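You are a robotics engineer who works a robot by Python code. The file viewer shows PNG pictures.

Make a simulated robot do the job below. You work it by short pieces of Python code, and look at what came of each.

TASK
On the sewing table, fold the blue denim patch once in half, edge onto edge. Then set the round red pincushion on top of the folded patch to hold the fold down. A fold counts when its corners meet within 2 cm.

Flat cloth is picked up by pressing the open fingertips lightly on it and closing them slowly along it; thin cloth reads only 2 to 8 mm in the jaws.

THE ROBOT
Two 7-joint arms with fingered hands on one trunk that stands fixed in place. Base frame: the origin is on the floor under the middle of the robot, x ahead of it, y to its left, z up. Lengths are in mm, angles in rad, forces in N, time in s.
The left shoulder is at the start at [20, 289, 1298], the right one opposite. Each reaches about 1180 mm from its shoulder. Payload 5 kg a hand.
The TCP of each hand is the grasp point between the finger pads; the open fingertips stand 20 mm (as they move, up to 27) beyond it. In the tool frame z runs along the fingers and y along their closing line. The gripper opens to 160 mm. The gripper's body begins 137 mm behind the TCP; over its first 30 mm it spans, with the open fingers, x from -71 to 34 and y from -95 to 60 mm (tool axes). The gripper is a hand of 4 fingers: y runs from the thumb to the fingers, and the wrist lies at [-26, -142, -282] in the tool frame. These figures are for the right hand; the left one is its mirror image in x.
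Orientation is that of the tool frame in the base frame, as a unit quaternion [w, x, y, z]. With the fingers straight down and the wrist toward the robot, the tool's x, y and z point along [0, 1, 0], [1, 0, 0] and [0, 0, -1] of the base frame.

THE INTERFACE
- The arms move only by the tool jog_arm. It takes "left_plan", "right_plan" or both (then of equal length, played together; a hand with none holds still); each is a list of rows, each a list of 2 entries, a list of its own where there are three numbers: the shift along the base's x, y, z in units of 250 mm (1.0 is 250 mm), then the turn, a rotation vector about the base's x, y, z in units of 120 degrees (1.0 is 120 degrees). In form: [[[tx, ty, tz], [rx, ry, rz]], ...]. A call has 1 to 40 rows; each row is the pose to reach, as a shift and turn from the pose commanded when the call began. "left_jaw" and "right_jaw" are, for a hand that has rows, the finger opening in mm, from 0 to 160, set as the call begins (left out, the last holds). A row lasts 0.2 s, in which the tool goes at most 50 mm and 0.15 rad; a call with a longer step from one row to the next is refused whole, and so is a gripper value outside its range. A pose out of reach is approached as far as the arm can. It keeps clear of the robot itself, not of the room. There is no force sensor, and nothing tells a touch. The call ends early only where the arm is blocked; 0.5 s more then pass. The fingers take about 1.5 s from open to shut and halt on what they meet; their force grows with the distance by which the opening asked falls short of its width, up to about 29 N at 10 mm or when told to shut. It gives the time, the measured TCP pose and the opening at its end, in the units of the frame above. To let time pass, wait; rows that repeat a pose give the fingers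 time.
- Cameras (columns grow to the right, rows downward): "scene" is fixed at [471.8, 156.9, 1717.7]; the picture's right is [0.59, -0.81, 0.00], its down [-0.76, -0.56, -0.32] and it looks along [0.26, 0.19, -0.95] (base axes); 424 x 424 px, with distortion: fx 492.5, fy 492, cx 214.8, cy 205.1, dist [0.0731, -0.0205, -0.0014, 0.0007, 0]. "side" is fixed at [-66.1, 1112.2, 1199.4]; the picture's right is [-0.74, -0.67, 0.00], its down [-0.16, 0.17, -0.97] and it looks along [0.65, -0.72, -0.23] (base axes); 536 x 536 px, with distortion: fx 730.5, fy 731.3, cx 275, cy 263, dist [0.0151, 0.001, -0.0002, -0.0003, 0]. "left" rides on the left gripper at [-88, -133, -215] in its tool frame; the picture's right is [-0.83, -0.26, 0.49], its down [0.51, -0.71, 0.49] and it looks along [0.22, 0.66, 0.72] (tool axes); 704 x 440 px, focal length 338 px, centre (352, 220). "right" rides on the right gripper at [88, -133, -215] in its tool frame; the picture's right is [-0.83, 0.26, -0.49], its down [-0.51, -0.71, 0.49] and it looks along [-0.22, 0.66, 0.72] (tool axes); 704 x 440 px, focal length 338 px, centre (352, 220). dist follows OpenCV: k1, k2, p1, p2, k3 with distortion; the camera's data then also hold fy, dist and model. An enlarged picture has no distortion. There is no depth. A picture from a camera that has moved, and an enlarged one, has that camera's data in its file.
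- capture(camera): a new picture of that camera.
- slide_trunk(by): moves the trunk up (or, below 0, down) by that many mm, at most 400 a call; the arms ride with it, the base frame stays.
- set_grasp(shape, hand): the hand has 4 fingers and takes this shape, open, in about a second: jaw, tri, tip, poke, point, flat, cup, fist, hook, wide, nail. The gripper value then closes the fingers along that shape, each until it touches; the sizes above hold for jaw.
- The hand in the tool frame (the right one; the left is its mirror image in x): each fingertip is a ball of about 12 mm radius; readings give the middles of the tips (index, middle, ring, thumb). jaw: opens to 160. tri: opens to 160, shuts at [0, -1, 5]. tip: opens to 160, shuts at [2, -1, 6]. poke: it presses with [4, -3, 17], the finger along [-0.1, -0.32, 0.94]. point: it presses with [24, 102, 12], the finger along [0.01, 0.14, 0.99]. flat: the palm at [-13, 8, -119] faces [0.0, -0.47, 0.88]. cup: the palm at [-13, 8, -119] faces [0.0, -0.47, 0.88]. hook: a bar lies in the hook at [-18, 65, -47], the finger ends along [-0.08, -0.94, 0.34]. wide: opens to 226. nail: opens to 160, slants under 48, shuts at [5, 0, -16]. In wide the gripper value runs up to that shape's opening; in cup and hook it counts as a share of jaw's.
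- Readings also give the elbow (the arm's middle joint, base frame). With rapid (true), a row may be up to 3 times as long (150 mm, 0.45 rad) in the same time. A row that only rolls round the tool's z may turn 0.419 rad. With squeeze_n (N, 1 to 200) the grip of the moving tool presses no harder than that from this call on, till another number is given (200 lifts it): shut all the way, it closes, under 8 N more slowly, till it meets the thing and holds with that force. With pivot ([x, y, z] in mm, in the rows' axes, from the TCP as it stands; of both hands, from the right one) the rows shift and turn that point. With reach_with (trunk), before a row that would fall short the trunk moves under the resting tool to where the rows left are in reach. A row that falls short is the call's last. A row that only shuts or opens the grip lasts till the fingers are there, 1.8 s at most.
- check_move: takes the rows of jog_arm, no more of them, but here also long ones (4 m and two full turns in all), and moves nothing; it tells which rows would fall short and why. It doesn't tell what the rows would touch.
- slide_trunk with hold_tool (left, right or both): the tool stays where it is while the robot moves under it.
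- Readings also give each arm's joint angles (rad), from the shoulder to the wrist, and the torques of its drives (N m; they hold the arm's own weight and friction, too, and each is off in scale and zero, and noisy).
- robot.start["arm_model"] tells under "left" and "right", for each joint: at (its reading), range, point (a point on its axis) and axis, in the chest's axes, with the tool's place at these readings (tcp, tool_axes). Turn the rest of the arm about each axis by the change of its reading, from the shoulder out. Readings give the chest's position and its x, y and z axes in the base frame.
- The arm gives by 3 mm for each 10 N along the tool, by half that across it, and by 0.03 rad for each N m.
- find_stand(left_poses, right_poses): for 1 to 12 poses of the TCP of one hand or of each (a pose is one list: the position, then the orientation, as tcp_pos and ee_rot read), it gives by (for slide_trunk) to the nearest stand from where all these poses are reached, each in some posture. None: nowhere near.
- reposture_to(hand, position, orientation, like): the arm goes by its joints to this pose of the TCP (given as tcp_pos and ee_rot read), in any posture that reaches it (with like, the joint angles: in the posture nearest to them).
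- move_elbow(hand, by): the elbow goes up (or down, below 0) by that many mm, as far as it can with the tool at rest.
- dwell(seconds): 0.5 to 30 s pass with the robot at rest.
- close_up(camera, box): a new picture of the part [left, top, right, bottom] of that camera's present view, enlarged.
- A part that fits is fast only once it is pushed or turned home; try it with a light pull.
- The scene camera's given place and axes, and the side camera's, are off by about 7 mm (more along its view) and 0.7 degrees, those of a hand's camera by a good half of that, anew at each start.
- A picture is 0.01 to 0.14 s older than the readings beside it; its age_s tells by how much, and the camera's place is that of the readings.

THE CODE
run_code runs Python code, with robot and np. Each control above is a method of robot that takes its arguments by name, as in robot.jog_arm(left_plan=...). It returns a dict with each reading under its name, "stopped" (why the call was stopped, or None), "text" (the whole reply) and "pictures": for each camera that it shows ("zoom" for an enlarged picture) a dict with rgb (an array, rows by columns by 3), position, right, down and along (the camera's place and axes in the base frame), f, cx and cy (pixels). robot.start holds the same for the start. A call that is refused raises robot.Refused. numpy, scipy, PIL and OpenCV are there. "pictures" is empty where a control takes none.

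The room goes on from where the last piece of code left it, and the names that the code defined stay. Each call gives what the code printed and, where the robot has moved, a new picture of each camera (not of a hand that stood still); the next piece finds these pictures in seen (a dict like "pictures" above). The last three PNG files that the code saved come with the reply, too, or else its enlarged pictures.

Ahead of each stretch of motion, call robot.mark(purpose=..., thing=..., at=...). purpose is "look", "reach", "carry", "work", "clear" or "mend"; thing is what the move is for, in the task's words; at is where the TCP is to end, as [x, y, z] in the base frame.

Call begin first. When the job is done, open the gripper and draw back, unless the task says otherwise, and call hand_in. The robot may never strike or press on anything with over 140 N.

Request:
begin()

```text
The code runs in /workdir/runs/start0.
time: 0.0
left_tcp_pos: [587.5, 588.0, 950.0]
left_ee_rot: [0.0, 0.707, 0.707, 0.0]
left_width: 159.4
left_shape: jaw
left_fingertips: [[-11.6, 91.8, 4.9], [18.6, 92.5, 5.6], [49.1, 92.5, 0.3], [0.4, -93.1, 2.7]]
left_joint angles: [2.665, 0.703, -0.374, 1.983, -0.73, 0.105, -0.054]
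left_joint torques: [29.44, -25.1, 11.78, -11.3, -0.05, 3.66, 0.12]
left_elbow: [200.9, 584.8, 1577.4]
right_tcp_pos: [600.2, -11.5, 1039.7]
right_ee_rot: [0.0, 0.707, 0.707, -0.001]
right_width: 159.7
right_shape: jaw
right_fingertips: [[10.4, 91.3, 4.9], [-18.7, 91.9, 5.6], [-48.4, 93.7, -0.4], [0.3, -92.5, 3.8]]
right_joint angles: [2.44, 0.084, 0.717, 2.079, 1.323, 0.74, -1.133]
right_joint torques: [44.17, 9.27, 11.49, -14.71, -2.25, 1.21, -0.02]
right_elbow: [331.5, -302.4, 1621.5]
trunk travel left (down, up): [-300.0, 390.0]
chest position: [8.6, 4.6, 1297.4]
chest axes: [[1.0, 0.0, -0.0065], [0.0, 1.0, -0.0034], [0.0065, 0.0034, 1.0]]
at 0 s; pictures: scene, right, left, side
```

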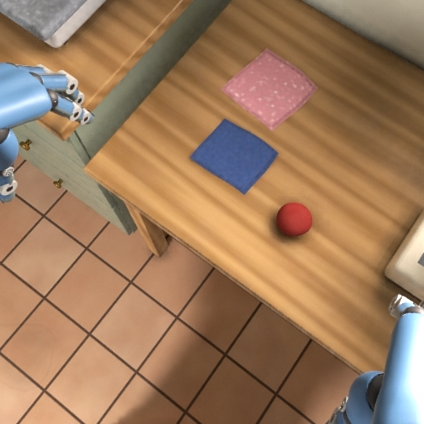

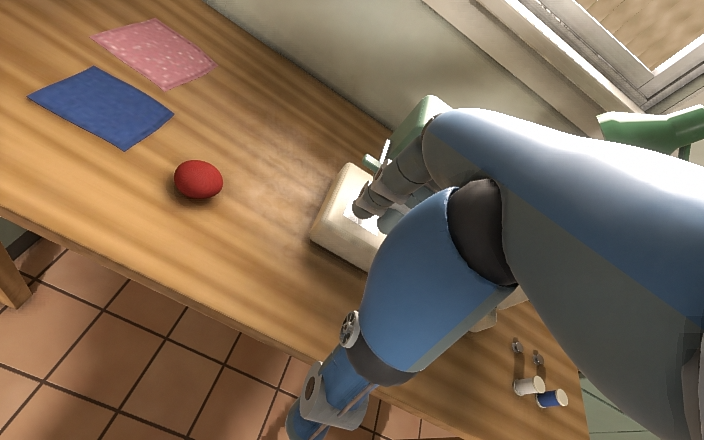

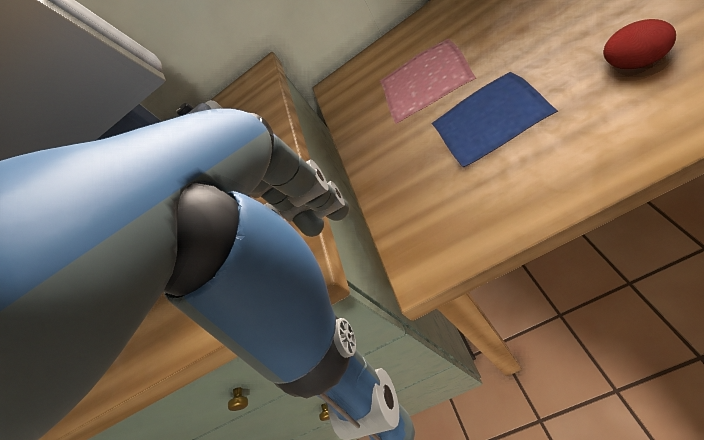

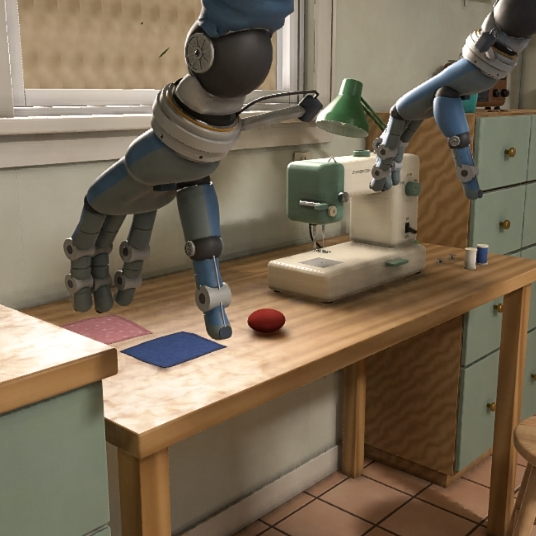

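```python
import numpy as np, cv2
from PIL import Image
print(robot.start.keys())
for k,v in robot.start['pictures'].items():
    print(k,{a:(b if a!='rgb' else b.shape) for a,b in v.items()})
print(robot.start['arm_model'])
Z={}
Z['scene']=robot.close_up(camera='scene',box=[180,105,320,245])['pictures']['zoom']
Z['side']=robot.close_up(camera='side',box=[110,290,300,390])['pictures']['zoom']
Z['left']=robot.close_up(camera='left',box=[420,50,580,180])['pictures']['zoom']
for k,v in Z.items():
    print(k,{a:(b if a!='rgb' else b.shape) for a,b in v.items()})
```

```text
dict_keys(['stopped', 'text', 'time', 'left_tcp_pos', 'left_ee_rot', 'left_width', 'left_shape', 'left_fingertips', 'left_joint angles', 'left_joint torques', 'left_elbow', 'right_tcp_pos', 'right_ee_rot', 'right_width', 'right_shape', 'right_fingertips', 'right_joint angles', 'right_joint torques', 'right_elbow', 'trunk travel left (down, up)', 'chest position', 'chest axes', 'pictures', 'arm_model'])
scene {'position': array([ 471.8,  156.9, 1717.7]), 'right': array([ 0.5925, -0.8055,  0.    ]), 'down': array([-0.7631, -0.5613, -0.3204]), 'along': array([ 0.2581,  0.1898, -0.9473]), 'f': 492.5, 'cx': 214.8, 'cy': 205.1, 'fy': 492.0, 'dist': array([ 0.0731, -0.0205, -0.0014,  0.0007,  0.    ]), 'model': 'radial', 'age_s': 0.038, 'rgb': (424, 424, 3)}
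right {'position': array([ 466.9,   75.7, 1253.9]), 'right': array([ 0.26  , -0.8336,  0.4875]), 'down': array([-0.7088, -0.5076, -0.4899]), 'along': array([ 0.6558, -0.2181, -0.7228]), 'f': 337.8, 'cx': 352.0, 'cy': 220.0, 'age_s': 0.032, 'rgb': (440, 704, 3)}
left {'position': array([ 453. ,  500.5, 1167.5]), 'right': array([-0.2591, -0.8354, -0.4847]), 'down': array([-0.7089,  0.5054, -0.4921]), 'along': array([ 0.656 ,  0.2161, -0.7231]), 'f': 337.8, 'cx': 352.0, 'cy': 220.0, 'age_s': 0.018, 'rgb': (440, 704, 3)}
side {'position': array([ -66.1, 1112.2, 1199.4]), 'right': array([-0.7431, -0.6692,  0.    ]), 'down': array([-0.1571,  0.1744, -0.9721]), 'along': array([ 0.6505, -0.7223, -0.2347]), 'f': 730.5, 'cx': 275.0, 'cy': 263.0, 'fy': 731.3, 'dist': array([ 0.0151,  0.001 , -0.0002, -0.0003,  0.    ]), 'model': 'radial', 'age_s': 0.022, 'rgb': (536, 536, 3)}
{'left': {'at': [2.66547, 0.70424, -0.3735, 1.98217, -0.72902, 0.10489, -0.05376], 'range': [[-1.15192, 2.96706], [-0.40143, 2.56563], [-2.56563, 2.56563], [0.03491, 2.51327], [-2.86234, 2.86234], [-2.00713, 2.00713], [-3.00197, 3.00197]], 'point': [[11.5, 203.8, 1.7], [11.5, 284.6, 2.0], [57.8, 371.2, 93.5], [190.9, 582.8, 285.0], [281.2, 607.0, 185.5], [428.6, 606.7, -53.4], [462.2, 607.0, -96.9]], 'axis': [[0.0, -1.0, -0.0034], [-0.8917, -0.0016, 0.4526], [-0.3449, -0.6451, -0.6818], [-0.5982, 0.7108, -0.3699], [-0.525, 0.0011, 0.8511], [0.0429, -0.9987, 0.0278], [-0.6111, -0.0043, 0.7916]], 'slides': [False, False, False, False, False, False, False], 'tcp': [574.3, 581.8, -333.8], 'tool_axes': [[-0.0004, 1.0, 0.0051], [0.9999, 0.0003, 0.0116], [0.0116, 0.0051, -0.9999]]}, 'right': {'at': [2.4391, 0.08343, 0.7175, 2.07939, 1.32279, 0.74054, -1.13254], 'range': [[-1.15192, 2.96706], [-0.40143, 2.56563], [-2.56563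, 2.56563], [0.03491, 2.51327], [-2.86234, 2.86234], [-2.00713, 2.00713], [-3.00197, 3.00197]], 'point': [[11.6, -212.7, 0.3], [11.6, -293.5, 0.0], [97.3, -305.1, 102.6], [318.5, -309.2, 326.7], [377.9, -219.4, 242.6], [440.9, -46.7, 30.6], [474.5, -46.4, -13.0]], 'axis': [[0.0, -1.0, -0.0034], [0.7675, 0.0022, -0.6411], [0.6389, -0.086, 0.7645], [-0.4643, 0.7492, 0.4723], [0.2246, 0.6154, -0.7555], [-0.7165, -0.4211, -0.5561], [0.6114, 0.0048, -0.7913]], 'slides': [False, False, False, False, False, False, False], 'tcp': [586.7, -18.6, -249.5], 'tool_axes': [[-0.0001, 1.0, 0.0059], [0.9999, 0.0001, 0.012], [0.012, 0.0059, -0.9999]]}}
scene {'position': array([ 471.8,  156.9, 1717.7]), 'right': array([ 0.5925, -0.8055,  0.    ]), 'down': array([-0.7631, -0.5613, -0.3204]), 'along': array([ 0.2581,  0.1898, -0.9473]), 'f': 1494.8, 'cx': 105.7, 'cy': 302.7, 'age_s': 0.038, 'rgb': (424, 424, 3)}
side {'position': array([ -66.1, 1112.2, 1199.4]), 'right': array([-0.7431, -0.6692,  0.    ]), 'down': array([-0.1571,  0.1744, -0.9721]), 'along': array([ 0.6505, -0.7223, -0.2347]), 'f': 2062.3, 'cx': 465.2, 'cy': 50.8, 'age_s': 0.022, 'rgb': (536, 536, 3)}
left {'position': array([ 453. ,  500.5, 1167.5]), 'right': array([-0.2591, -0.8354, -0.4847]), 'down': array([-0.7089,  0.5054, -0.4921]), 'along': array([ 0.656 ,  0.2161, -0.7231]), 'f': 1143.3, 'cx': -148.9, 'cy': 575.4, 'age_s': 0.018, 'rgb': (440, 704, 3)}
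at 0 s; pictures: 002_zoom.png, 003_zoom.png, 004_zoom.png
```

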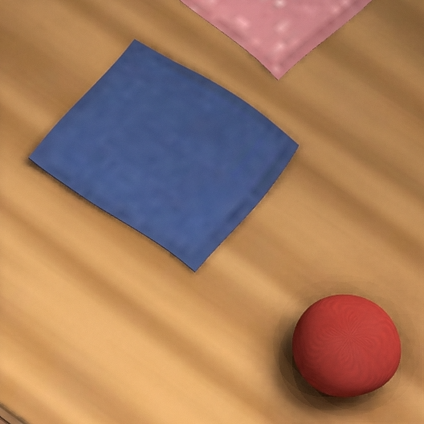

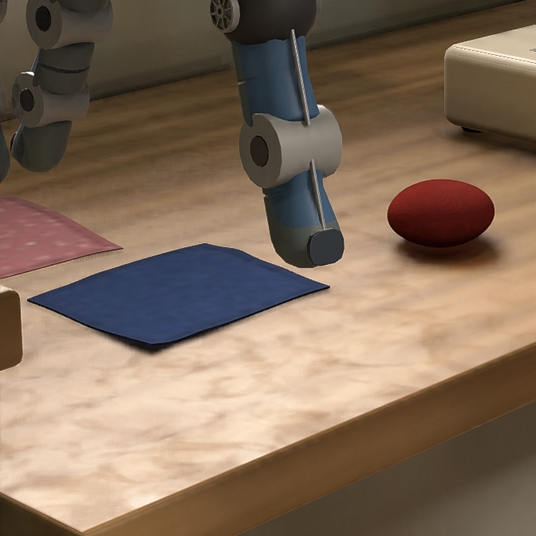

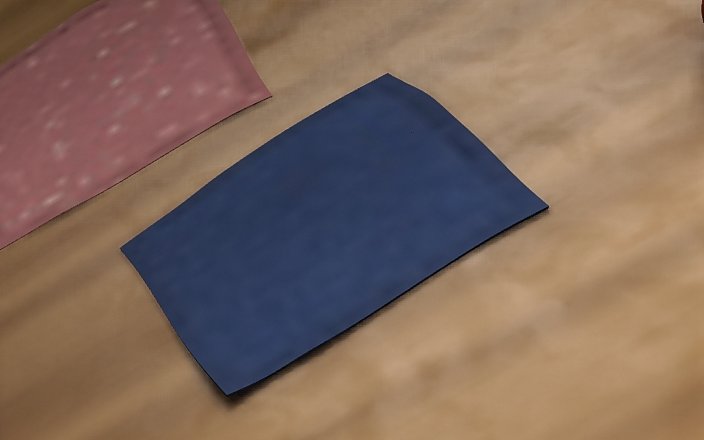

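```python
Z['right']=robot.close_up(camera='right',box=[15,50,235,210])['pictures']['zoom']
def ray(c,u,v):
    if 'dist' in c and c.get('dist') is not None:
        K=np.array([[c['f'],0,c['cx']],[0,c.get('fy',c['f']),c['cy']],[0,0,1]])
        x,y=cv2.undistortPoints(np.array([[[u,v]]],float),K,np.array(c['dist']))[0,0]
    else:
        x,y=(u-c['cx'])/c['f'],(v-c['cy'])/c['f']
    d=np.array(c['along'])+x*np.array(c['right'])+y*np.array(c['down'])
    return np.array(c['position'],float),d/np.linalg.norm(d)
def tri(rs):
    A=np.zeros((3,3));b=np.zeros(3)
    for p,d in rs:
        M=np.eye(3)-np.outer(d,d);A+=M;b+=M@p
    X=np.linalg.solve(A,b)
    return X,[round(float(np.linalg.norm(np.cross(X-p,d))),1) for p,d in rs]
def onz(c,u,v,z):
    p,d=ray(c,u,v);return p+d*(z-p[2])/d[2]
def proj(c,X):
    r=np.array(X,float)-c['position']
    x,y,z=r@c['right'],r@c['down'],r@c['along']
    if c.get('dist') is not None:
        K=np.array([[c['f'],0,c['cx']],[0,c.get('fy',c['f']),c['cy']],[0,0,1]])
        return cv2.projectPoints(np.array([[x,y,z]]),np.zeros(3),np.zeros(3),K,np.array(c['dist']))[0].ravel()
    return np.array([c['cx']+c['f']*x/z,c['cy']+c['f']*y/z])
np.set_printoptions(precision=1,suppress=True)
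obs={'NL':{'scene':(28.5,159),'side':(152,344.5),'left':(227,395)},
'NR':{'scene':(196,271),'side':(330,287),'left':(549,207.5)},
'FR':{'scene':(299.5,145.5),'side':(204,243.5),'left':(388,73)},
'FL':{'scene':(135,39.5),'side':(27,300),'left':(120.5,248.5)},
'pinkNR':{'scene':(280,79),'side':(123,248),'left':(272,97)}}
for k,o in obs.items():
    print(k,tri([ray(Z[c],*uv) for c,uv in o.items()]))
```

```text
NL (array([775.6, 440.2, 782.8]), [7.8, 6.8, 6.1])
NR (array([777. , 302.3, 779.1]), [8.1, 7.2, 6.9])
FR (array([894.7, 298.2, 779. ]), [7.6, 7.4, 7.4])
FL (array([894. , 436.5, 778.5]), [8.1, 7.1, 6.2])
pinkNR (array([928.5, 337.5, 777.7]), [8.1, 7.5, 6.2])
at 0 s; pictures: 005_zoom.png
```

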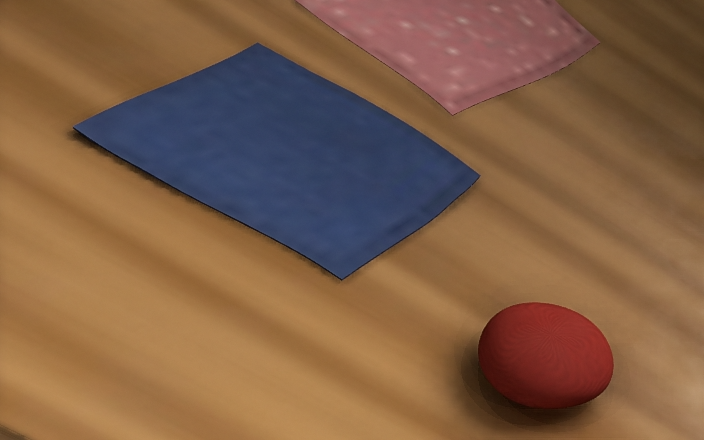

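```python
ro={'NL':(73,127),'NR':(342,279.5),'FR':(480,176),'FL':(258.5,42.5),'pinkNR':(453,115)}
for k in obs: obs[k]['right']=ro[k]
for k,o in obs.items():
    print(k,tri([ray(Z[c],*uv) for c,uv in o.items()]), tri([ray(Z[c],*o[c]) for c in ('left','right')]))
Z['left2']=robot.close_up(camera='left',box=[570,0,704,100])['pictures']['zoom']
Z['side2']=robot.close_up(camera='side',box=[20,330,200,510])['pictures']['zoom']
Z['scene2']=robot.close_up(camera='scene',box=[20,70,170,220])['pictures']['zoom']
```

```text
NL (array([777.4, 438.9, 780.8]), [9.3, 6.0, 5.3, 2.7]) (array([777.1, 434.5, 783.6]), [1.2, 1.2])
NR (array([778.4, 300.9, 777.6]), [9.2, 6.7, 6.4, 2.0]) (array([776.3, 296.7, 783.1]), [0.7, 0.7])
FR (array([896. , 296.9, 777.5]), [8.8, 6.6, 7.2, 2.1]) (array([892.2, 292.7, 783.6]), [2.0, 2.0])
FL (array([895.8, 435.4, 776.6]), [9.4, 6.2, 5.7, 2.5]) (array([894. , 430.8, 780.2]), [1.6, 1.6])
pinkNR (array([929.8, 336.4, 776.3]), [9.1, 6.7, 6.0, 2.0]) (array([926.5, 332.5, 781.1]), [1.7, 1.7])
at 0 s; pictures: 006_zoom.png, 007_zoom.png, 008_zoom.png
```

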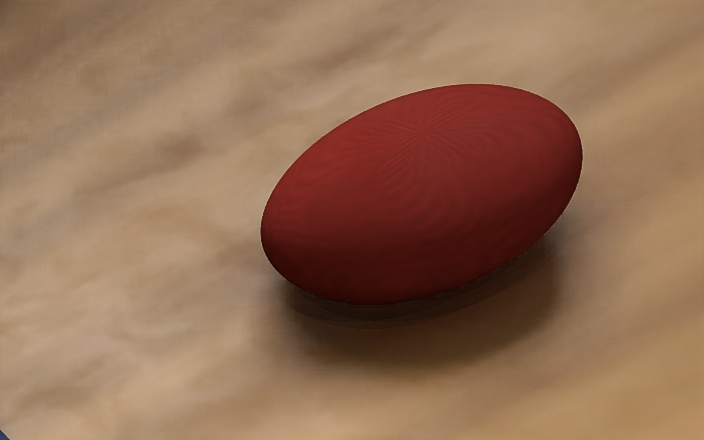

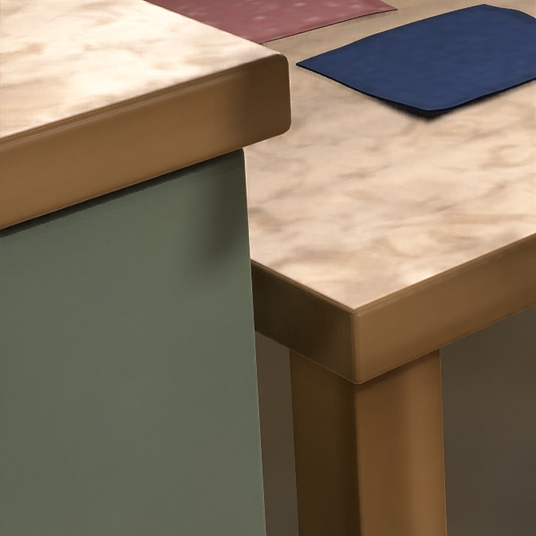

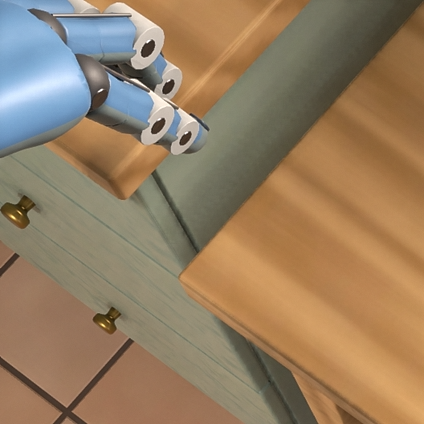

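```python
from scipy.spatial.transform import Rotation as Rot
S=robot.start['pictures']
print('table corner',tri([ray(Z['scene2'],181,276),ray(Z['side2'],356,309),ray(S['left'],408,317)]))
print('cab corner',tri([ray(Z['scene2'],124,196),ray(Z['side2'],286,55),ray(S['left'],346,290)]))
print('cab far', onz(S['left'],273,53,900))
print('gray thing',tri([ray(S['scene'],55,45),ray(S['left'],163,72)]))
# pincushion silhouettes
def redmask(c):
    a=c['rgb'].astype(float)
    m=((a[...,0]>1.9*a[...,1])&(a[...,0]>1.9*a[...,2])&(a[...,1]<1.25*a[...,2]+8)&(a[...,0]>35)).astype(np.uint8)
    m=cv2.morphologyEx(m,cv2.MORPH_OPEN,np.ones((3,3)))
    cs,_=cv2.findContours(m,cv2.RETR_EXTERNAL,cv2.CHAIN_APPROX_NONE)
    return max(cs,key=cv2.contourArea)
rs=[]
for k in ['scene','side','left2','right']:
    c=redmask(Z[k]);e=cv2.fitEllipse(c);rs.append(ray(Z[k],*e[0]));print(k,e)
PC,_=tri(rs);print(PC,_)
for k in ['scene','side','left2','right']:
    e=cv2.fitEllipse(redmask(Z[k]));d=(PC-Z[k]['position'])@Z[k]['along'];print(k,np.array(e[1])*d/Z[k]['f'])
def Rq(q): return Rot.from_quat([q[1],q[2],q[3],q[0]])
def qR(R):
    q=R.as_quat();return [float(q[3]),float(q[0]),float(q[1]),float(q[2])]
R0=Rq(robot.start['left_ee_rot']);P0=np.array(robot.start['left_tcp_pos'])
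Rg=Rot.from_euler('z',-90,degrees=True)*Rot.from_matrix(np.array([[0,1,0],[1,0,0],[0,0,-1]]).T)
print(Rg.as_matrix())
def row(p,R,p0,r0): return [list(map(float,(np.array(p)-p0)/250)),list(map(float,(R*r0.inv()).as_rotvec()/np.radians(120)))]
poses=[([835,420,880],Rg),([835,420,795],Rg),([835,390,850],Rot.from_euler('x',25,degrees=True)*Rg),([835,310,810],Rot.from_euler('x',55,degrees=True)*Rg)]
r=robot.check_move(left_plan=[row(p,R,P0,R0) for p,R in poses]);print(r['text'])
print((Rot.from_euler('x',55,degrees=True)*Rg).apply([26,-142,-282]))
robot.close_up(camera='left',box=[0,0,300,190]);robot.close_up(camera='scene',box=[0,0,140,140])
```

```text
table corner (array([627.9, 599.8, 776.1]), [10.9, 3.0, 8.1])
cab corner (array([633.4, 619.3, 890. ]), [3.5, 2.6, 6.0])
cab far [1231.9  618.5  900. ]
gray thing (array([ 694.6,  602. , 1116.7]), [1.1, 1.1])
scene ((345.6663513183594, 345.9192199707031), (100.68251037597656, 107.04330444335938), 96.26165008544922)
side ((440.6122741699219, 210.17611694335938), (60.07976531982422, 105.52789306640625), 88.6334457397461)
left2 ((422.53021240234375, 193.76393127441406), (198.0480194091797, 331.7909240722656), 69.98975372314453)
right ((544.6008911132812, 356.100341796875), (103.39598846435547, 134.92996215820312), 101.73968505859375)
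[786.6 191.8 798.4] [8.2, 6.5, 7.5, 1.7]
scene [64.6 68.7]
side [38.3 67.2]
left2 [55.8 93.6]
right [57.2 74.6]
[[ 1.  0.  0.]
 [ 0. -1.  0.]
 [ 0.  0. -1.]]
left hand would fall short: row 1, 2, 3, 4 (row 1: the arm is stretched; short by 24.0 mm and 0.122 rad; the last pose is in reach with the trunk moved by -50.0 mm; with reach_with the robot looks for a place from which the rows are in reach)
left fingertips at the last pose, as now bent (base frame): [[822.0, 261.0, 736.0], [852.0, 262.0, 735.0], [881.0, 256.0, 737.0], [833.0, 365.0, 888.0]]
[  26.  -149.6  278.1]
at 0 s; pictures: scene, side, 010_zoom.png, 011_zoom.png
```

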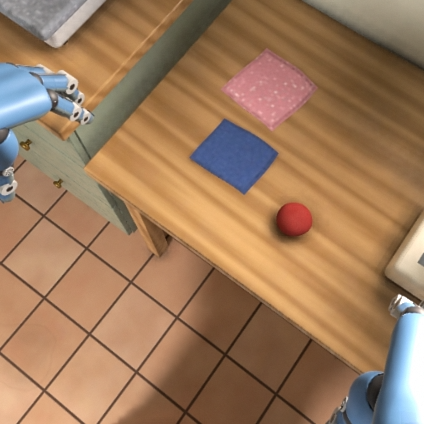

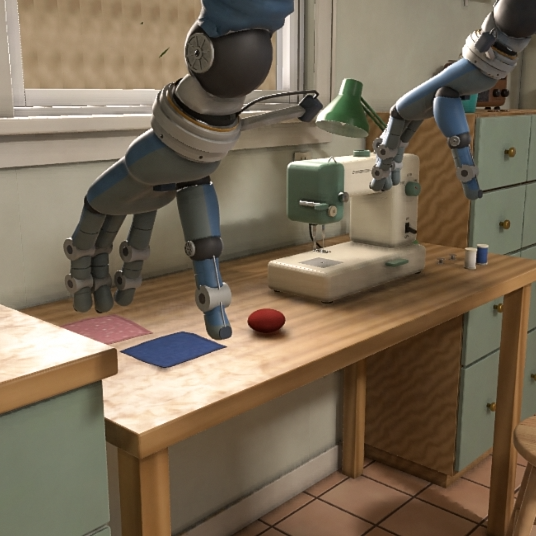

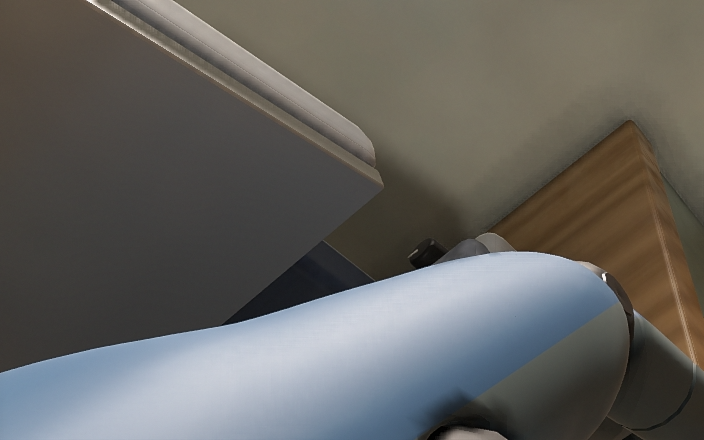

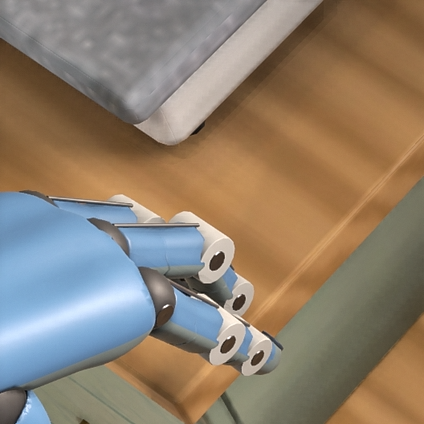

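```python
a=robot.close_up(camera='side',box=[55,235,145,325])['pictures']['zoom']
b=robot.close_up(camera='side',box=[150,280,240,370])['pictures']['zoom']
c=robot.close_up(camera='right',box=[70,75,187,160])['pictures']['zoom']
```

```text
at 0 s; pictures: 013_zoom.png, 014_zoom.png, 015_zoom.png
```

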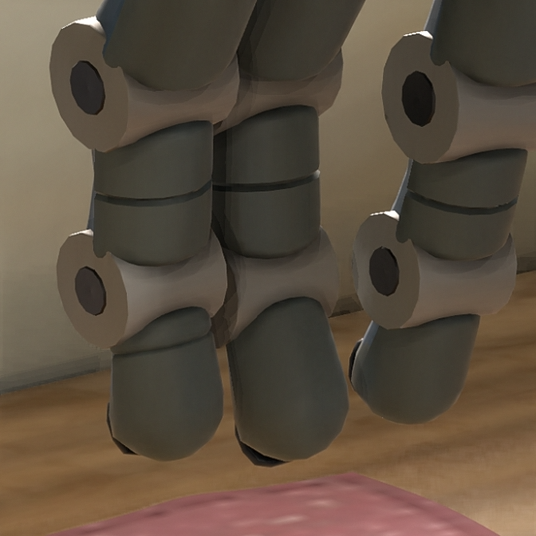

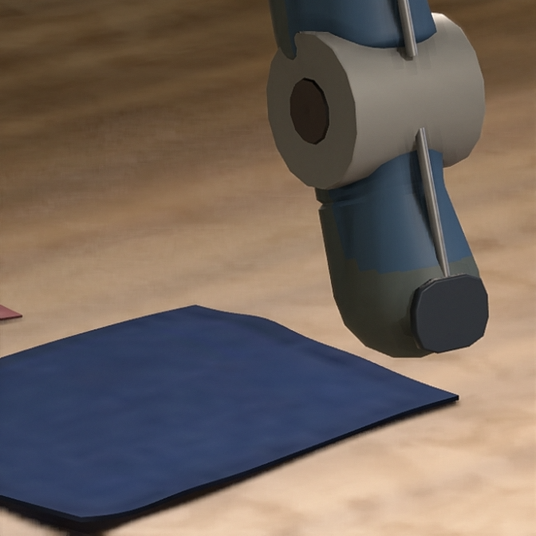

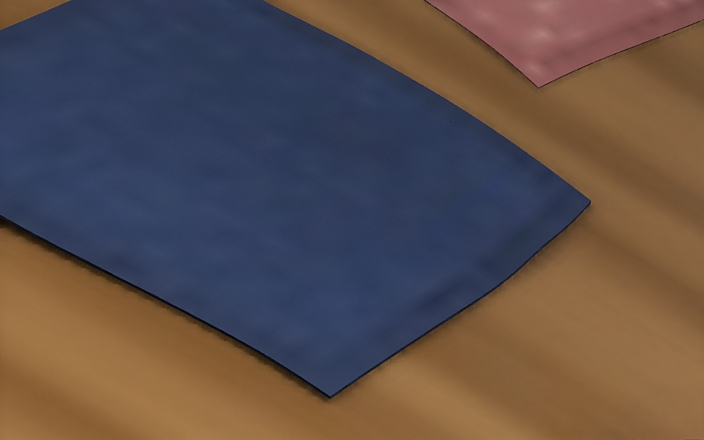

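```python
from scipy.optimize import least_squares
from scipy.spatial import cKDTree
def bluemask(c):
    a=c['rgb'].astype(float)
    m=((a[...,2]>1.25*a[...,0])&(a[...,2]>20)).astype(np.uint8)
    m=cv2.morphologyEx(m,cv2.MORPH_OPEN,np.ones((2,2)))
    return m
def bluecont(c,seed):
    m=bluemask(c);n,l=cv2.connectedComponents(m);u,v=map(int,proj(c,seed))
    m=(l==l[v,u]).astype(np.uint8)
    cs,_=cv2.findContours(m,cv2.RETR_EXTERNAL,cv2.CHAIN_APPROX_NONE)
    return max(cs,key=cv2.contourArea)[:,0].astype(float)
def adj(c,d):
    c=dict(c);R=Rot.from_rotvec(d[3:])
    c['position']=np.array(c['position'])+d[:3]
    for k in('right','down','along'):c[k]=R.apply(c[k])
    return c
names=['scene','side','left','right']
pts={k:[(n,Z[n],uv) for n,uv in o.items()] for k,o in obs.items()}
pts['pc']=[(n.rstrip('2'),Z[n],cv2.fitEllipse(redmask(Z[n]))[0]) for n in ['scene','side','left2','right']]
pts['tc']=[('scene',Z['scene2'],(182,276)),('side',Z['side2'],(356,309)),('left',S['left'],(408,317))]
pts['pinkFR']=[('scene',S['scene'],(318,88.5)),('right',Z['right'],(600,42)),('left',S['left'],(451,40))]
keys=list(pts)
X0=np.array([tri([ray(c,*uv) for n,c,uv in pts[k]])[0] for k in keys])
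sig={'scene':(4.5,0.007),'side':(4.5,0.007),'left':(2.5,0.005),'right':(2.5,0.005)}
def res(x):
    D={n:x[6*i:6*i+6] for i,n in enumerate(names)};X=x[24:].reshape(-1,3);r=[]
    for n in names:r+=list(D[n][:3]/sig[n][0])+list(D[n][3:]/sig[n][1])
    for k,P in zip(keys,X):
        for n,c,uv in pts[k]:
            s=1.2 if k in obs else 3
            r+=list((proj(adj(c,D[n]),P)-np.array(uv))/s)
    return np.array(r)
sol=least_squares(res,np.r_[np.zeros(24),X0.ravel()],x_scale='jac')
D={n:sol.x[6*i:6*i+6] for i,n in enumerate(names)}
cov=np.linalg.inv(sol.jac.T@sol.jac)
for n in names:print(n,D[n][:3],np.degrees(D[n][3:]).round(2).tolist())
for i,k in enumerate(keys):print(k,sol.x[24+3*i:27+3*i],np.sqrt(np.diag(cov))[24+3*i:27+3*i])
print(sol.cost)
import matplotlib;matplotlib.use('Agg');import matplotlib.pyplot as plt
plt.figure(figsize=(8,8))
for n in names:
    c=adj(Z[n],D[n]);ct=bluecont(c,[835,368,779]);P=np.array([onz(c,u,v,778) for u,v in ct]);plt.plot(-P[:,1],P[:,0],label=n)
plt.legend();plt.axis('equal');plt.grid();plt.savefig('o.png')
```

```text
scene [-0.3 -2.5 -2.5] [-0.33, 0.12, 0.01]
side [1.3 0.7 1.6] [-0.35, -0.17, 0.04]
left [ 1.4  0.5 -2.3] [0.17, 0.08, 0.1]
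right [-1.7  0.   2.5] [0.19, -0.06, 0.13]
NL [774.8 437.5 785.9] [3.1 2.5 3.6]
NR [776.1 300.4 782.6] [3.1 2.4 3.7]
FR [893.  296.5 782.5] [3.8 2.6 4. ]
FL [892.2 434.2 781.7] [3.7 2.6 3.8]
pinkNR [926.4 336.  781.2] [4.  2.6 4. ]
pc [784.3 191.6 803.2] [3.4 2.6 4. ]
tc [629.2 596.2 780.5] [3.1 2.9 3.6]
pinkFR [1066.6  314.8  783.2] [8.3 3.8 6.9]
11.157589231039708
Traceback (most recent call last):
  File "code6", line 41, in <module>
    import matplotlib;matplotlib.use('Agg');import matplotlib.pyplot as plt
    ^^^^^^^^^^^^^^^^^
ModuleNotFoundError: No module named 'matplotlib'
at 0 s; pictures: none, as the robot has not moved
```

```python
def plotxy(curves,fn,cx=835,cy=368,s=4,N=800):
    im=np.full((N,N,3),255,np.uint8)
    f=lambda P:(int(N/2-(P[1]-cy)*s),int(N/2-(P[0]-cx)*s))
    for x in range(600,1100,20):
        cv2.line(im,f((x,0)),f((x,800)),(220,220,220));cv2.putText(im,str(x),(2,f((x,0))[1]),0,.4,(0,0,0))
    for y in range(100,700,20):
        cv2.line(im,f((500,y)),f((1200,y)),(220,220,220));cv2.putText(im,str(y),(f((0,y))[0],12),0,.4,(0,0,0))
    cols=[(255,0,0),(0,160,0),(0,0,255),(200,0,200),(0,180,180)]
    for P,col in zip(curves,cols):cv2.polylines(im,[np.array([f(p) for p in P])],True,col,1)
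    Image.fromarray(im).save(fn)
cur=[]
for n in names:
    c=adj(Z[n],D[n]);ct=bluecont(c,[835,368,782]);cur.append(np.array([onz(c,u,v,782) for u,v in ct]))
plotxy(cur,'o.png')
AM=robot.start['arm_model']['left']
def fk(q,chest):
    R=Rot.identity();t=np.zeros(3);pts_=[]
    for i in range(7):
        p=np.array(AM['point'][i]);a=np.array(AM['axis'][i]);a=a/np.linalg.norm(a)
        pts_.append(R.apply(p)+t+chest)
        Ri=Rot.from_rotvec(a*(q[i]-AM['at'][i]))
        t=R.apply(p-Ri.apply(p))+t;R=R*Ri
    return R.apply(AM['tcp'])+t+chest,R*Rot.from_matrix(np.array(AM['tool_axes']).T),np.array(pts_)
print(fk(AM['at'],np.array(robot.start['chest position'])))
Rb=Rot.from_euler('z',180,degrees=True)*Rg
print(Rb.as_matrix())
def rx(a):return Rot.from_euler('x',a,degrees=True)
def ry(a):return Rot.from_euler('y',a,degrees=True)
def rz(a):return Rot.from_euler('z',a,degrees=True)
Rn=Rot.from_matrix(np.array([[0,1,0],[1,0,0],[0,0,-1]]).T)
for nm,poses in {'B':[([835,325,850],Rb),([835,325,798],Rb),([835,360,850],rx(-20)*Rb),([835,420,812],rx(-50)*Rb)],
 'C':[([835,308,850],rx(30)*Rn),([835,308,798],rx(35)*Rn),([835,360,860],Rn),([835,425,805],rx(-45)*Rn)]}.items():
    print(nm,[ (np.array(p)+R.apply([26,-142,-282])).round().tolist() for p,R in poses])
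    print(robot.check_move(left_plan=[row(p,R,P0,R0) for p,R in poses])['text'])
    print(robot.find_stand(left_poses=[list(map(float,p))+qR(R) for p,R in poses])['text'])
```

```text
(array([582.9, 586.4, 963.6]), Rotation.from_matrix(array([[-0.,  1.,  0.],
                            [ 1.,  0.,  0.],
                            [ 0.,  0., -1.]])), array([[  20.1,  208.4, 1299.1],
       [  20.1,  289.2, 1299.4],
       [  66.4,  375.8, 1390.9],
       [ 199.5,  587.4, 1582.4],
       [ 289.8,  611.6, 1482.9],
       [ 437.2,  611.3, 1244. ],
       [ 470.8,  611.6, 1200.5]]))
[[-1. -0.  0.]
 [-0.  1.  0.]
 [-0.  0. -1.]]
B [[809.0, 183.0, 1132.0], [809.0, 183.0, 1080.0], [809.0, 323.0, 1164.0], [809.0, 545.0, 1102.0]]
every row is in reach
left fingertips at the last pose, as now bent (base frame): [[844.0, 474.0, 742.0], [814.0, 474.0, 741.0], [785.0, 479.0, 744.0], [833.0, 357.0, 885.0]]
by: None
C [[693.0, 190.0, 1107.0], [693.0, 168.0, 1044.0], [693.0, 386.0, 1142.0], [693.0, 643.0, 986.0]]
every row is in reach
left fingertips at the last pose, as now bent (base frame): [[924.0, 413.0, 813.0], [925.0, 434.0, 791.0], [926.0, 458.0, 774.0], [740.0, 422.0, 806.0]]
by: -200.0
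at 0 s; pictures: scene, side, o.png
```

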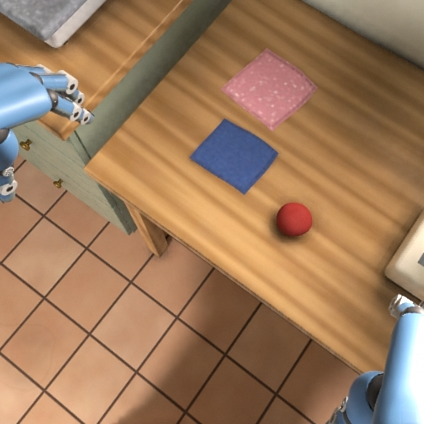

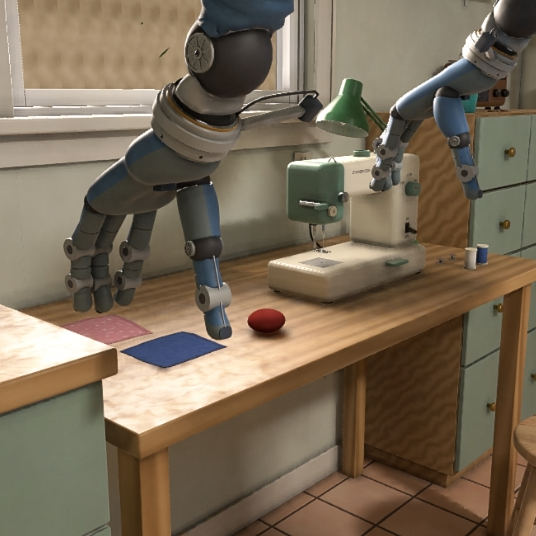

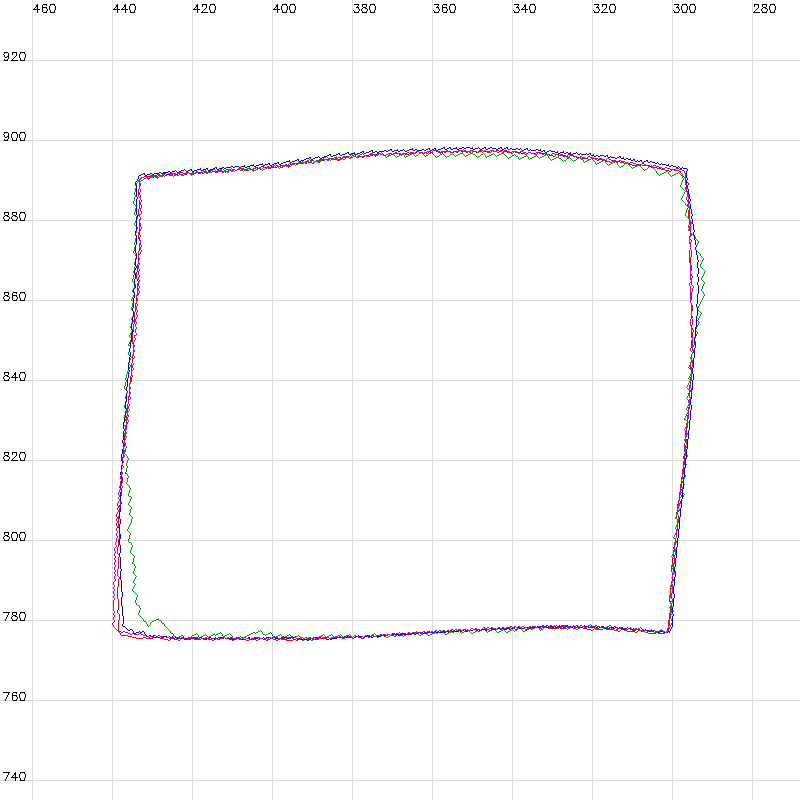

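```python
def boost(c,fn,g=2.5):
    a=c['rgb'].astype(float);Image.fromarray(np.clip(a*g,0,255).astype(np.uint8)).save(fn)
a=robot.close_up(camera='left',box=[425,65,565,172])['pictures']['zoom'];boost(a,'a.png')
b=robot.close_up(camera='side',box=[116,305,232,400])['pictures']['zoom'];boost(b,'b.png')
c=robot.close_up(camera='scene',box=[188,110,284,200])['pictures']['zoom'];boost(c,'c.png',1.7)
```

```text
at 0 s; pictures: a.png, b.png, c.png
```

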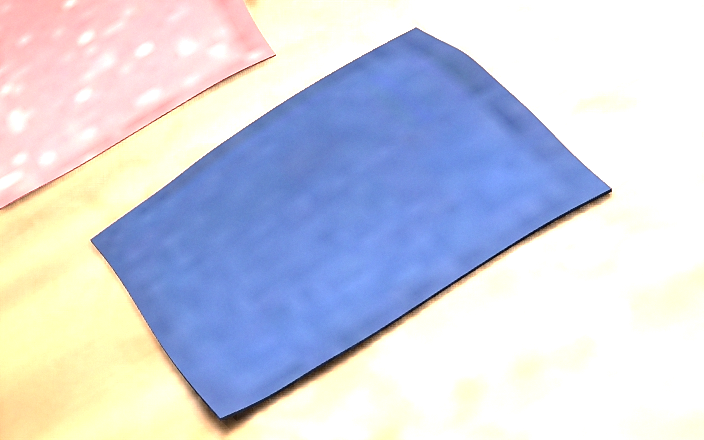

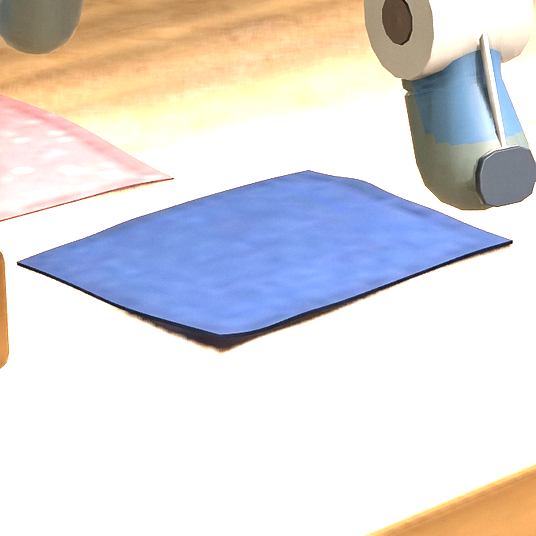

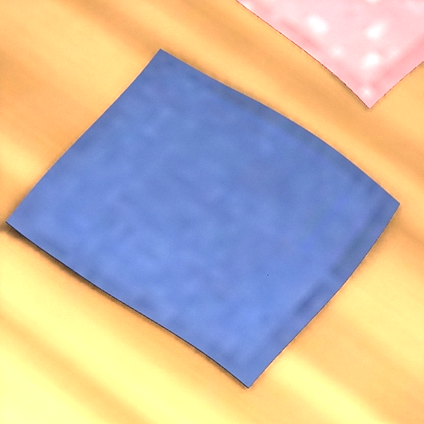

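```python
from scipy.spatial.transform import Slerp
from scipy.interpolate import CubicSpline, PchipInterpolator
CP=np.array([587.5,588.0,950.0]);CR=Rn   # commanded pose of the left hand
def plan(way,step=40,ang=0.13,nmin=2,ease=True):
    ps=[CP]+[np.array(p,float) for p,R in way];Rs=[CR]+[R for p,R in way]
    d=[max(np.linalg.norm(ps[i+1]-ps[i])/step,(Rs[i+1]*Rs[i].inv()).magnitude()/ang,1e-3) for i in range(len(way))]
    t=np.r_[0,np.cumsum(d)]
    fp=PchipInterpolator(t,np.array(ps));fr=PchipInterpolator(t,np.array([(R*CR.inv()).as_rotvec() for R in Rs]))
    n=max(nmin,int(np.ceil(t[-1])))
    while True:
        u=np.arange(n+1)/n
        if ease:u=u-0.5*np.sin(2*np.pi*u)/(2*np.pi)
        P=fp(u*t[-1]);V=fr(u*t[-1]);RR=Rot.from_rotvec(V)
        if np.linalg.norm(np.diff(P,axis=0),axis=1).max()<=min(49,step*1.25) and (RR[1:]*RR[:-1].inv()).magnitude().max()<=min(0.148,ang*1.25):break
        n+=1
    return [[list(map(float,(p-CP)/250)),list(map(float,v/np.radians(120)))] for p,v in zip(P[1:],V[1:])]
def show(r):
    for k in ['stopped','time','left_tcp_pos','left_ee_rot','left_width','left_fingertips','left_joint angles','left_joint torques','left_elbow','chest position']:print(k,r.get(k))
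    print('cmd',CP,'rot err deg',np.degrees((Rq(r['left_ee_rot'])*CR.inv()).as_rotvec()).round(2).tolist())
    print('tips base',(Rq(r['left_ee_rot']).apply(r['left_fingertips'])+r['left_tcp_pos']).round(1).tolist())
def go(way,jaw=None,extra={},**k):
    global CP,CR,last
    rows=plan(way,**k);kw=dict(extra)
    if jaw is not None:kw['left_jaw']=jaw
    r=robot.jog_arm(left_plan=rows,**kw);CP=np.array(way[-1][0],float);CR=way[-1][1];last=r
    print(len(rows),'rows');show(r);return r
way=[([680,470,945],rz(30)*Rn),([800,350,895],rz(75)*Rn),([835,325,832],Rb)]
rows=plan(way);chk=robot.check_move(left_plan=rows);print(len(rows),chk['text'])
if 'every row is in reach' in chk['text']:
    robot.mark(purpose='reach',thing='blue denim patch',at=[835,325,800])
    r=go(way,jaw=30)
```

```text
16 every row is in reach
left fingertips at the last pose, as now bent (base frame): [[844.0, 415.0, 830.0], [814.0, 416.0, 829.0], [785.0, 417.0, 835.0], [833.0, 231.0, 832.0]]
16 rows
stopped None
time 4.3
left_tcp_pos [834.2, 325.3, 833.3]
left_ee_rot [-0.005, -0.002, 1.0, 0.002]
left_width 30.3
left_fingertips [[-9.8, 26.9, 5.9], [19.2, 27.3, 5.3], [48.0, 27.9, -0.1], [0.3, -28.6, 4.8]]
left_joint angles [1.752, -0.288, -0.326, 0.88, -0.304, -1.042, 1.95]
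left_joint torques [52.29, 0.85, -10.73, -14.85, -2.92, -1.35, 0.09]
left_elbow [451.9, 172.6, 1343.4]
chest position [10.0, -0.1, 1298.0]
cmd [835. 325. 832.] rot err deg [0.23, 0.57, 0.23]
tips base [[843.8, 352.3, 827.4], [814.8, 352.5, 828.3], [786.1, 353.0, 834.0], [834.0, 296.7, 828.4]]
at 4 s; pictures: scene, left, side
```

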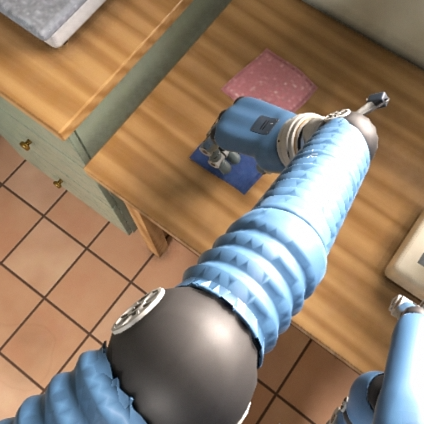

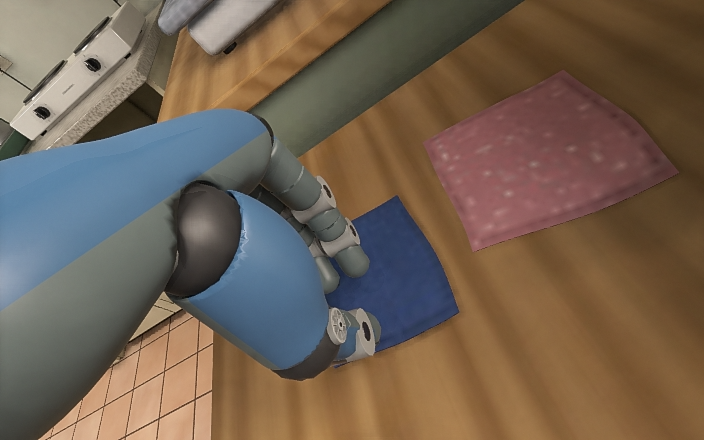

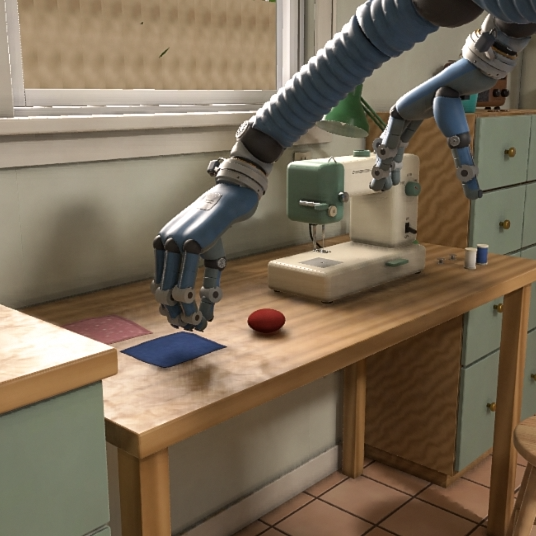

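```python
H={}
H['left']=robot.close_up(camera='left',box=[310,170,500,380])['pictures']['zoom']
H['right']=robot.close_up(camera='right',box=[20,30,200,160])['pictures']['zoom']
H['side']=robot.close_up(camera='side',box=[115,265,235,385])['pictures']['zoom']
tips=Rq(last['left_ee_rot']).apply(last['left_fingertips'])+last['left_tcp_pos']
for n in H:
    c=adj(H[n],D[n]) if n!='left' else H[n]
    im=c['rgb'].copy()
    for t in tips:
        u,v=proj(c,t);rad=12*c['f']/((t-c['position'])@c['along'])
        cv2.circle(im,(int(u),int(v)),int(rad),(255,255,0),1)
    for i,k in enumerate(keys[:5]):
        u,v=proj(c,sol.x[24+3*i:27+3*i]);cv2.circle(im,(int(u),int(v)),3,(0,255,0),1)
    Image.fromarray(im).save(n+'.png')
```

```text
at 4 s; pictures: left.png, right.png, side.png
```

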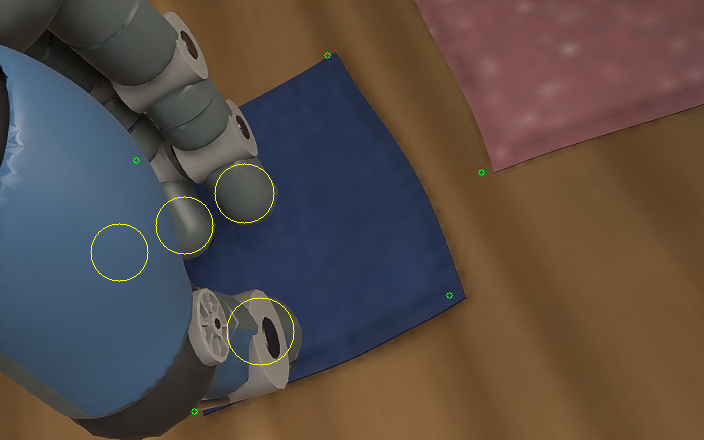

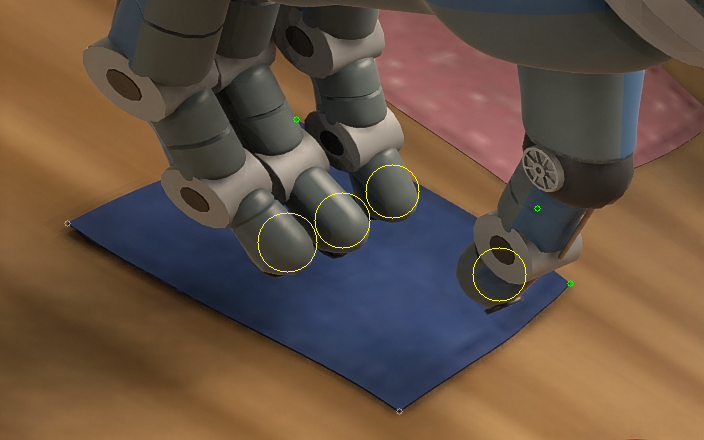

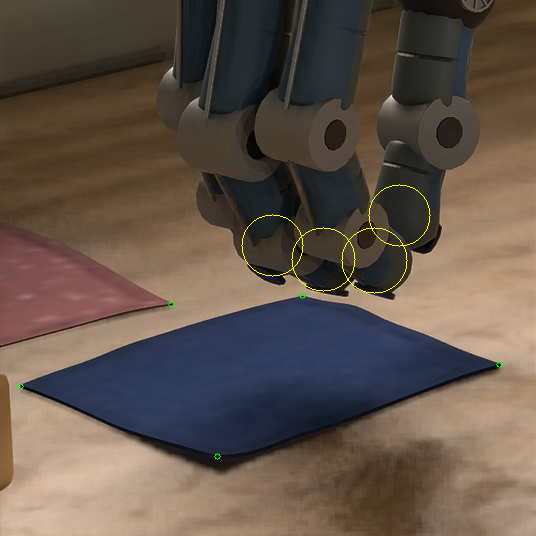

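```python
def camR(c):return np.array([c['right'],c['down'],c['along']]).T
def adjc(c,d):
    # offsets in the camera's own axes (a mount error)
    M=camR(c);return adj(c,np.r_[M@d[:3],M@d[3:]])
pts['FL'].append(('left',H['left'],(335,52.5)));pts['FR'].append(('left',H['left'],(465.5,298)));pts['NR'].append(('left',H['left'],(203,415)));pts['pinkNR'].append(('left',H['left'],(494,172)))
pts['pinkFR'].append(('left',seen['left'],(678.5,173.5)))
pts['pinkNL']=[('left',seen['left'],(425,143)),('left',S['left'],(396,123)),('scene',S['scene'],(222,91)),('right',S['right'],(91,37))]
keys=list(pts)
X0=np.array([tri([ray(c,*uv) for n,c,uv in pts[k]])[0] for k in keys])
known=[('right',H['right'],(392,193),tips[0]),('right',H['right'],(341,223),tips[1]),('right',H['right'],(287,244),tips[2]),('left',H['left'],(245,192),tips[0])]
def res(x):
    D={n:x[6*i:6*i+6] for i,n in enumerate(names)};X=x[24:].reshape(-1,3);r=[]
    for n in names:r+=list(D[n][:3]/sig[n][0])+list(D[n][3:]/sig[n][1])
    for k,P in zip(keys,X):
        for n,c,uv in pts[k]:
            s=1.5 if k in obs else 3
            if c is H['left']:s=3
            r+=list((proj(adjc(c,D[n]),P)-np.array(uv))/s)
    for n,c,uv,P in known:r+=list((proj(adjc(c,D[n]),P)-np.array(uv))/4)
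    return np.array(r)
sol=least_squares(res,np.r_[np.zeros(24),X0.ravel()],x_scale='jac')
D={n:sol.x[6*i:6*i+6] for i,n in enumerate(names)}
cov=np.linalg.inv(sol.jac.T@sol.jac)
for n in names:print(n,D[n][:3],np.degrees(D[n][3:]).round(2).tolist())
for i,k in enumerate(keys):print(k,sol.x[24+3*i:27+3*i],np.sqrt(np.diag(cov))[24+3*i:27+3*i])
print(sol.cost)
```

```text
scene [1.8 2.1 0.7] [-0.24, 0.24, -0.06]
side [-1.5 -1.8 -0.1] [0.32, -0.07, -0.02]
left [-0.3 -0.5  4.6] [-0.14, -0.13, 0.15]
right [ 0.6 -0.5 -2.9] [0.13, -0.08, 0.1]
NL [776.8 437.8 784.9] [0.9 0.7 1.3]
NR [778.2 300.5 781.3] [0.9 0.8 1.4]
FR [895.6 296.3 780.9] [1.  0.8 1.5]
FL [894.5 434.4 780.6] [0.9 0.8 1.4]
pinkNR [928.8 336.  779.9] [1.  0.8 1.5]
pc [786.4 191.5 801.7] [1.5 1.2 2. ]
tc [630.8 596.7 779.7] [2.  1.6 2.1]
pinkFR [1073.8  315.3  779.2] [3.5 2.3 4.4]
pinkNL [947.5 479.9 779. ] [3.  3.5 4.5]
12.171851378675942
at 4 s; pictures: none, as the robot has not moved
```

```python
r=go([([836,328,798],Rb)],step=8)
H2={}
H2['right']=robot.close_up(camera='right',box=[50,60,185,155])['pictures']['zoom']
H2['side']=robot.close_up(camera='side',box=[135,290,230,385])['pictures']['zoom']
H2['left']=robot.close_up(camera='left',box=[310,170,500,380])['pictures']['zoom']
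```

```text
6 rows
stopped None
time 5.8
left_tcp_pos [836.4, 327.0, 802.1]
left_ee_rot [-0.004, -0.001, 1.0, 0.0]
left_width 30.4
left_fingertips [[-9.8, 26.9, 5.9], [19.2, 27.3, 5.3], [48.0, 27.9, -0.1], [1.1, -28.8, 5.6]]
left_joint angles [1.684, -0.274, -0.339, 0.817, -0.305, -1.037, 1.96]
left_joint torques [50.1, 0.89, -9.5, -13.42, -2.68, -1.09, 0.13]
left_elbow [453.6, 181.2, 1315.6]
chest position [9.5, -0.3, 1298.1]
cmd [836. 328. 798.] rot err deg [-0.0, 0.46, 0.11]
tips base [[846.1, 353.9, 796.1], [817.1, 354.3, 797.0], [788.3, 354.8, 802.6], [835.3, 298.2, 796.5]]
at 6 s; pictures: scene, left, side, 031_zoom.png, 032_zoom.png, 033_zoom.png
```

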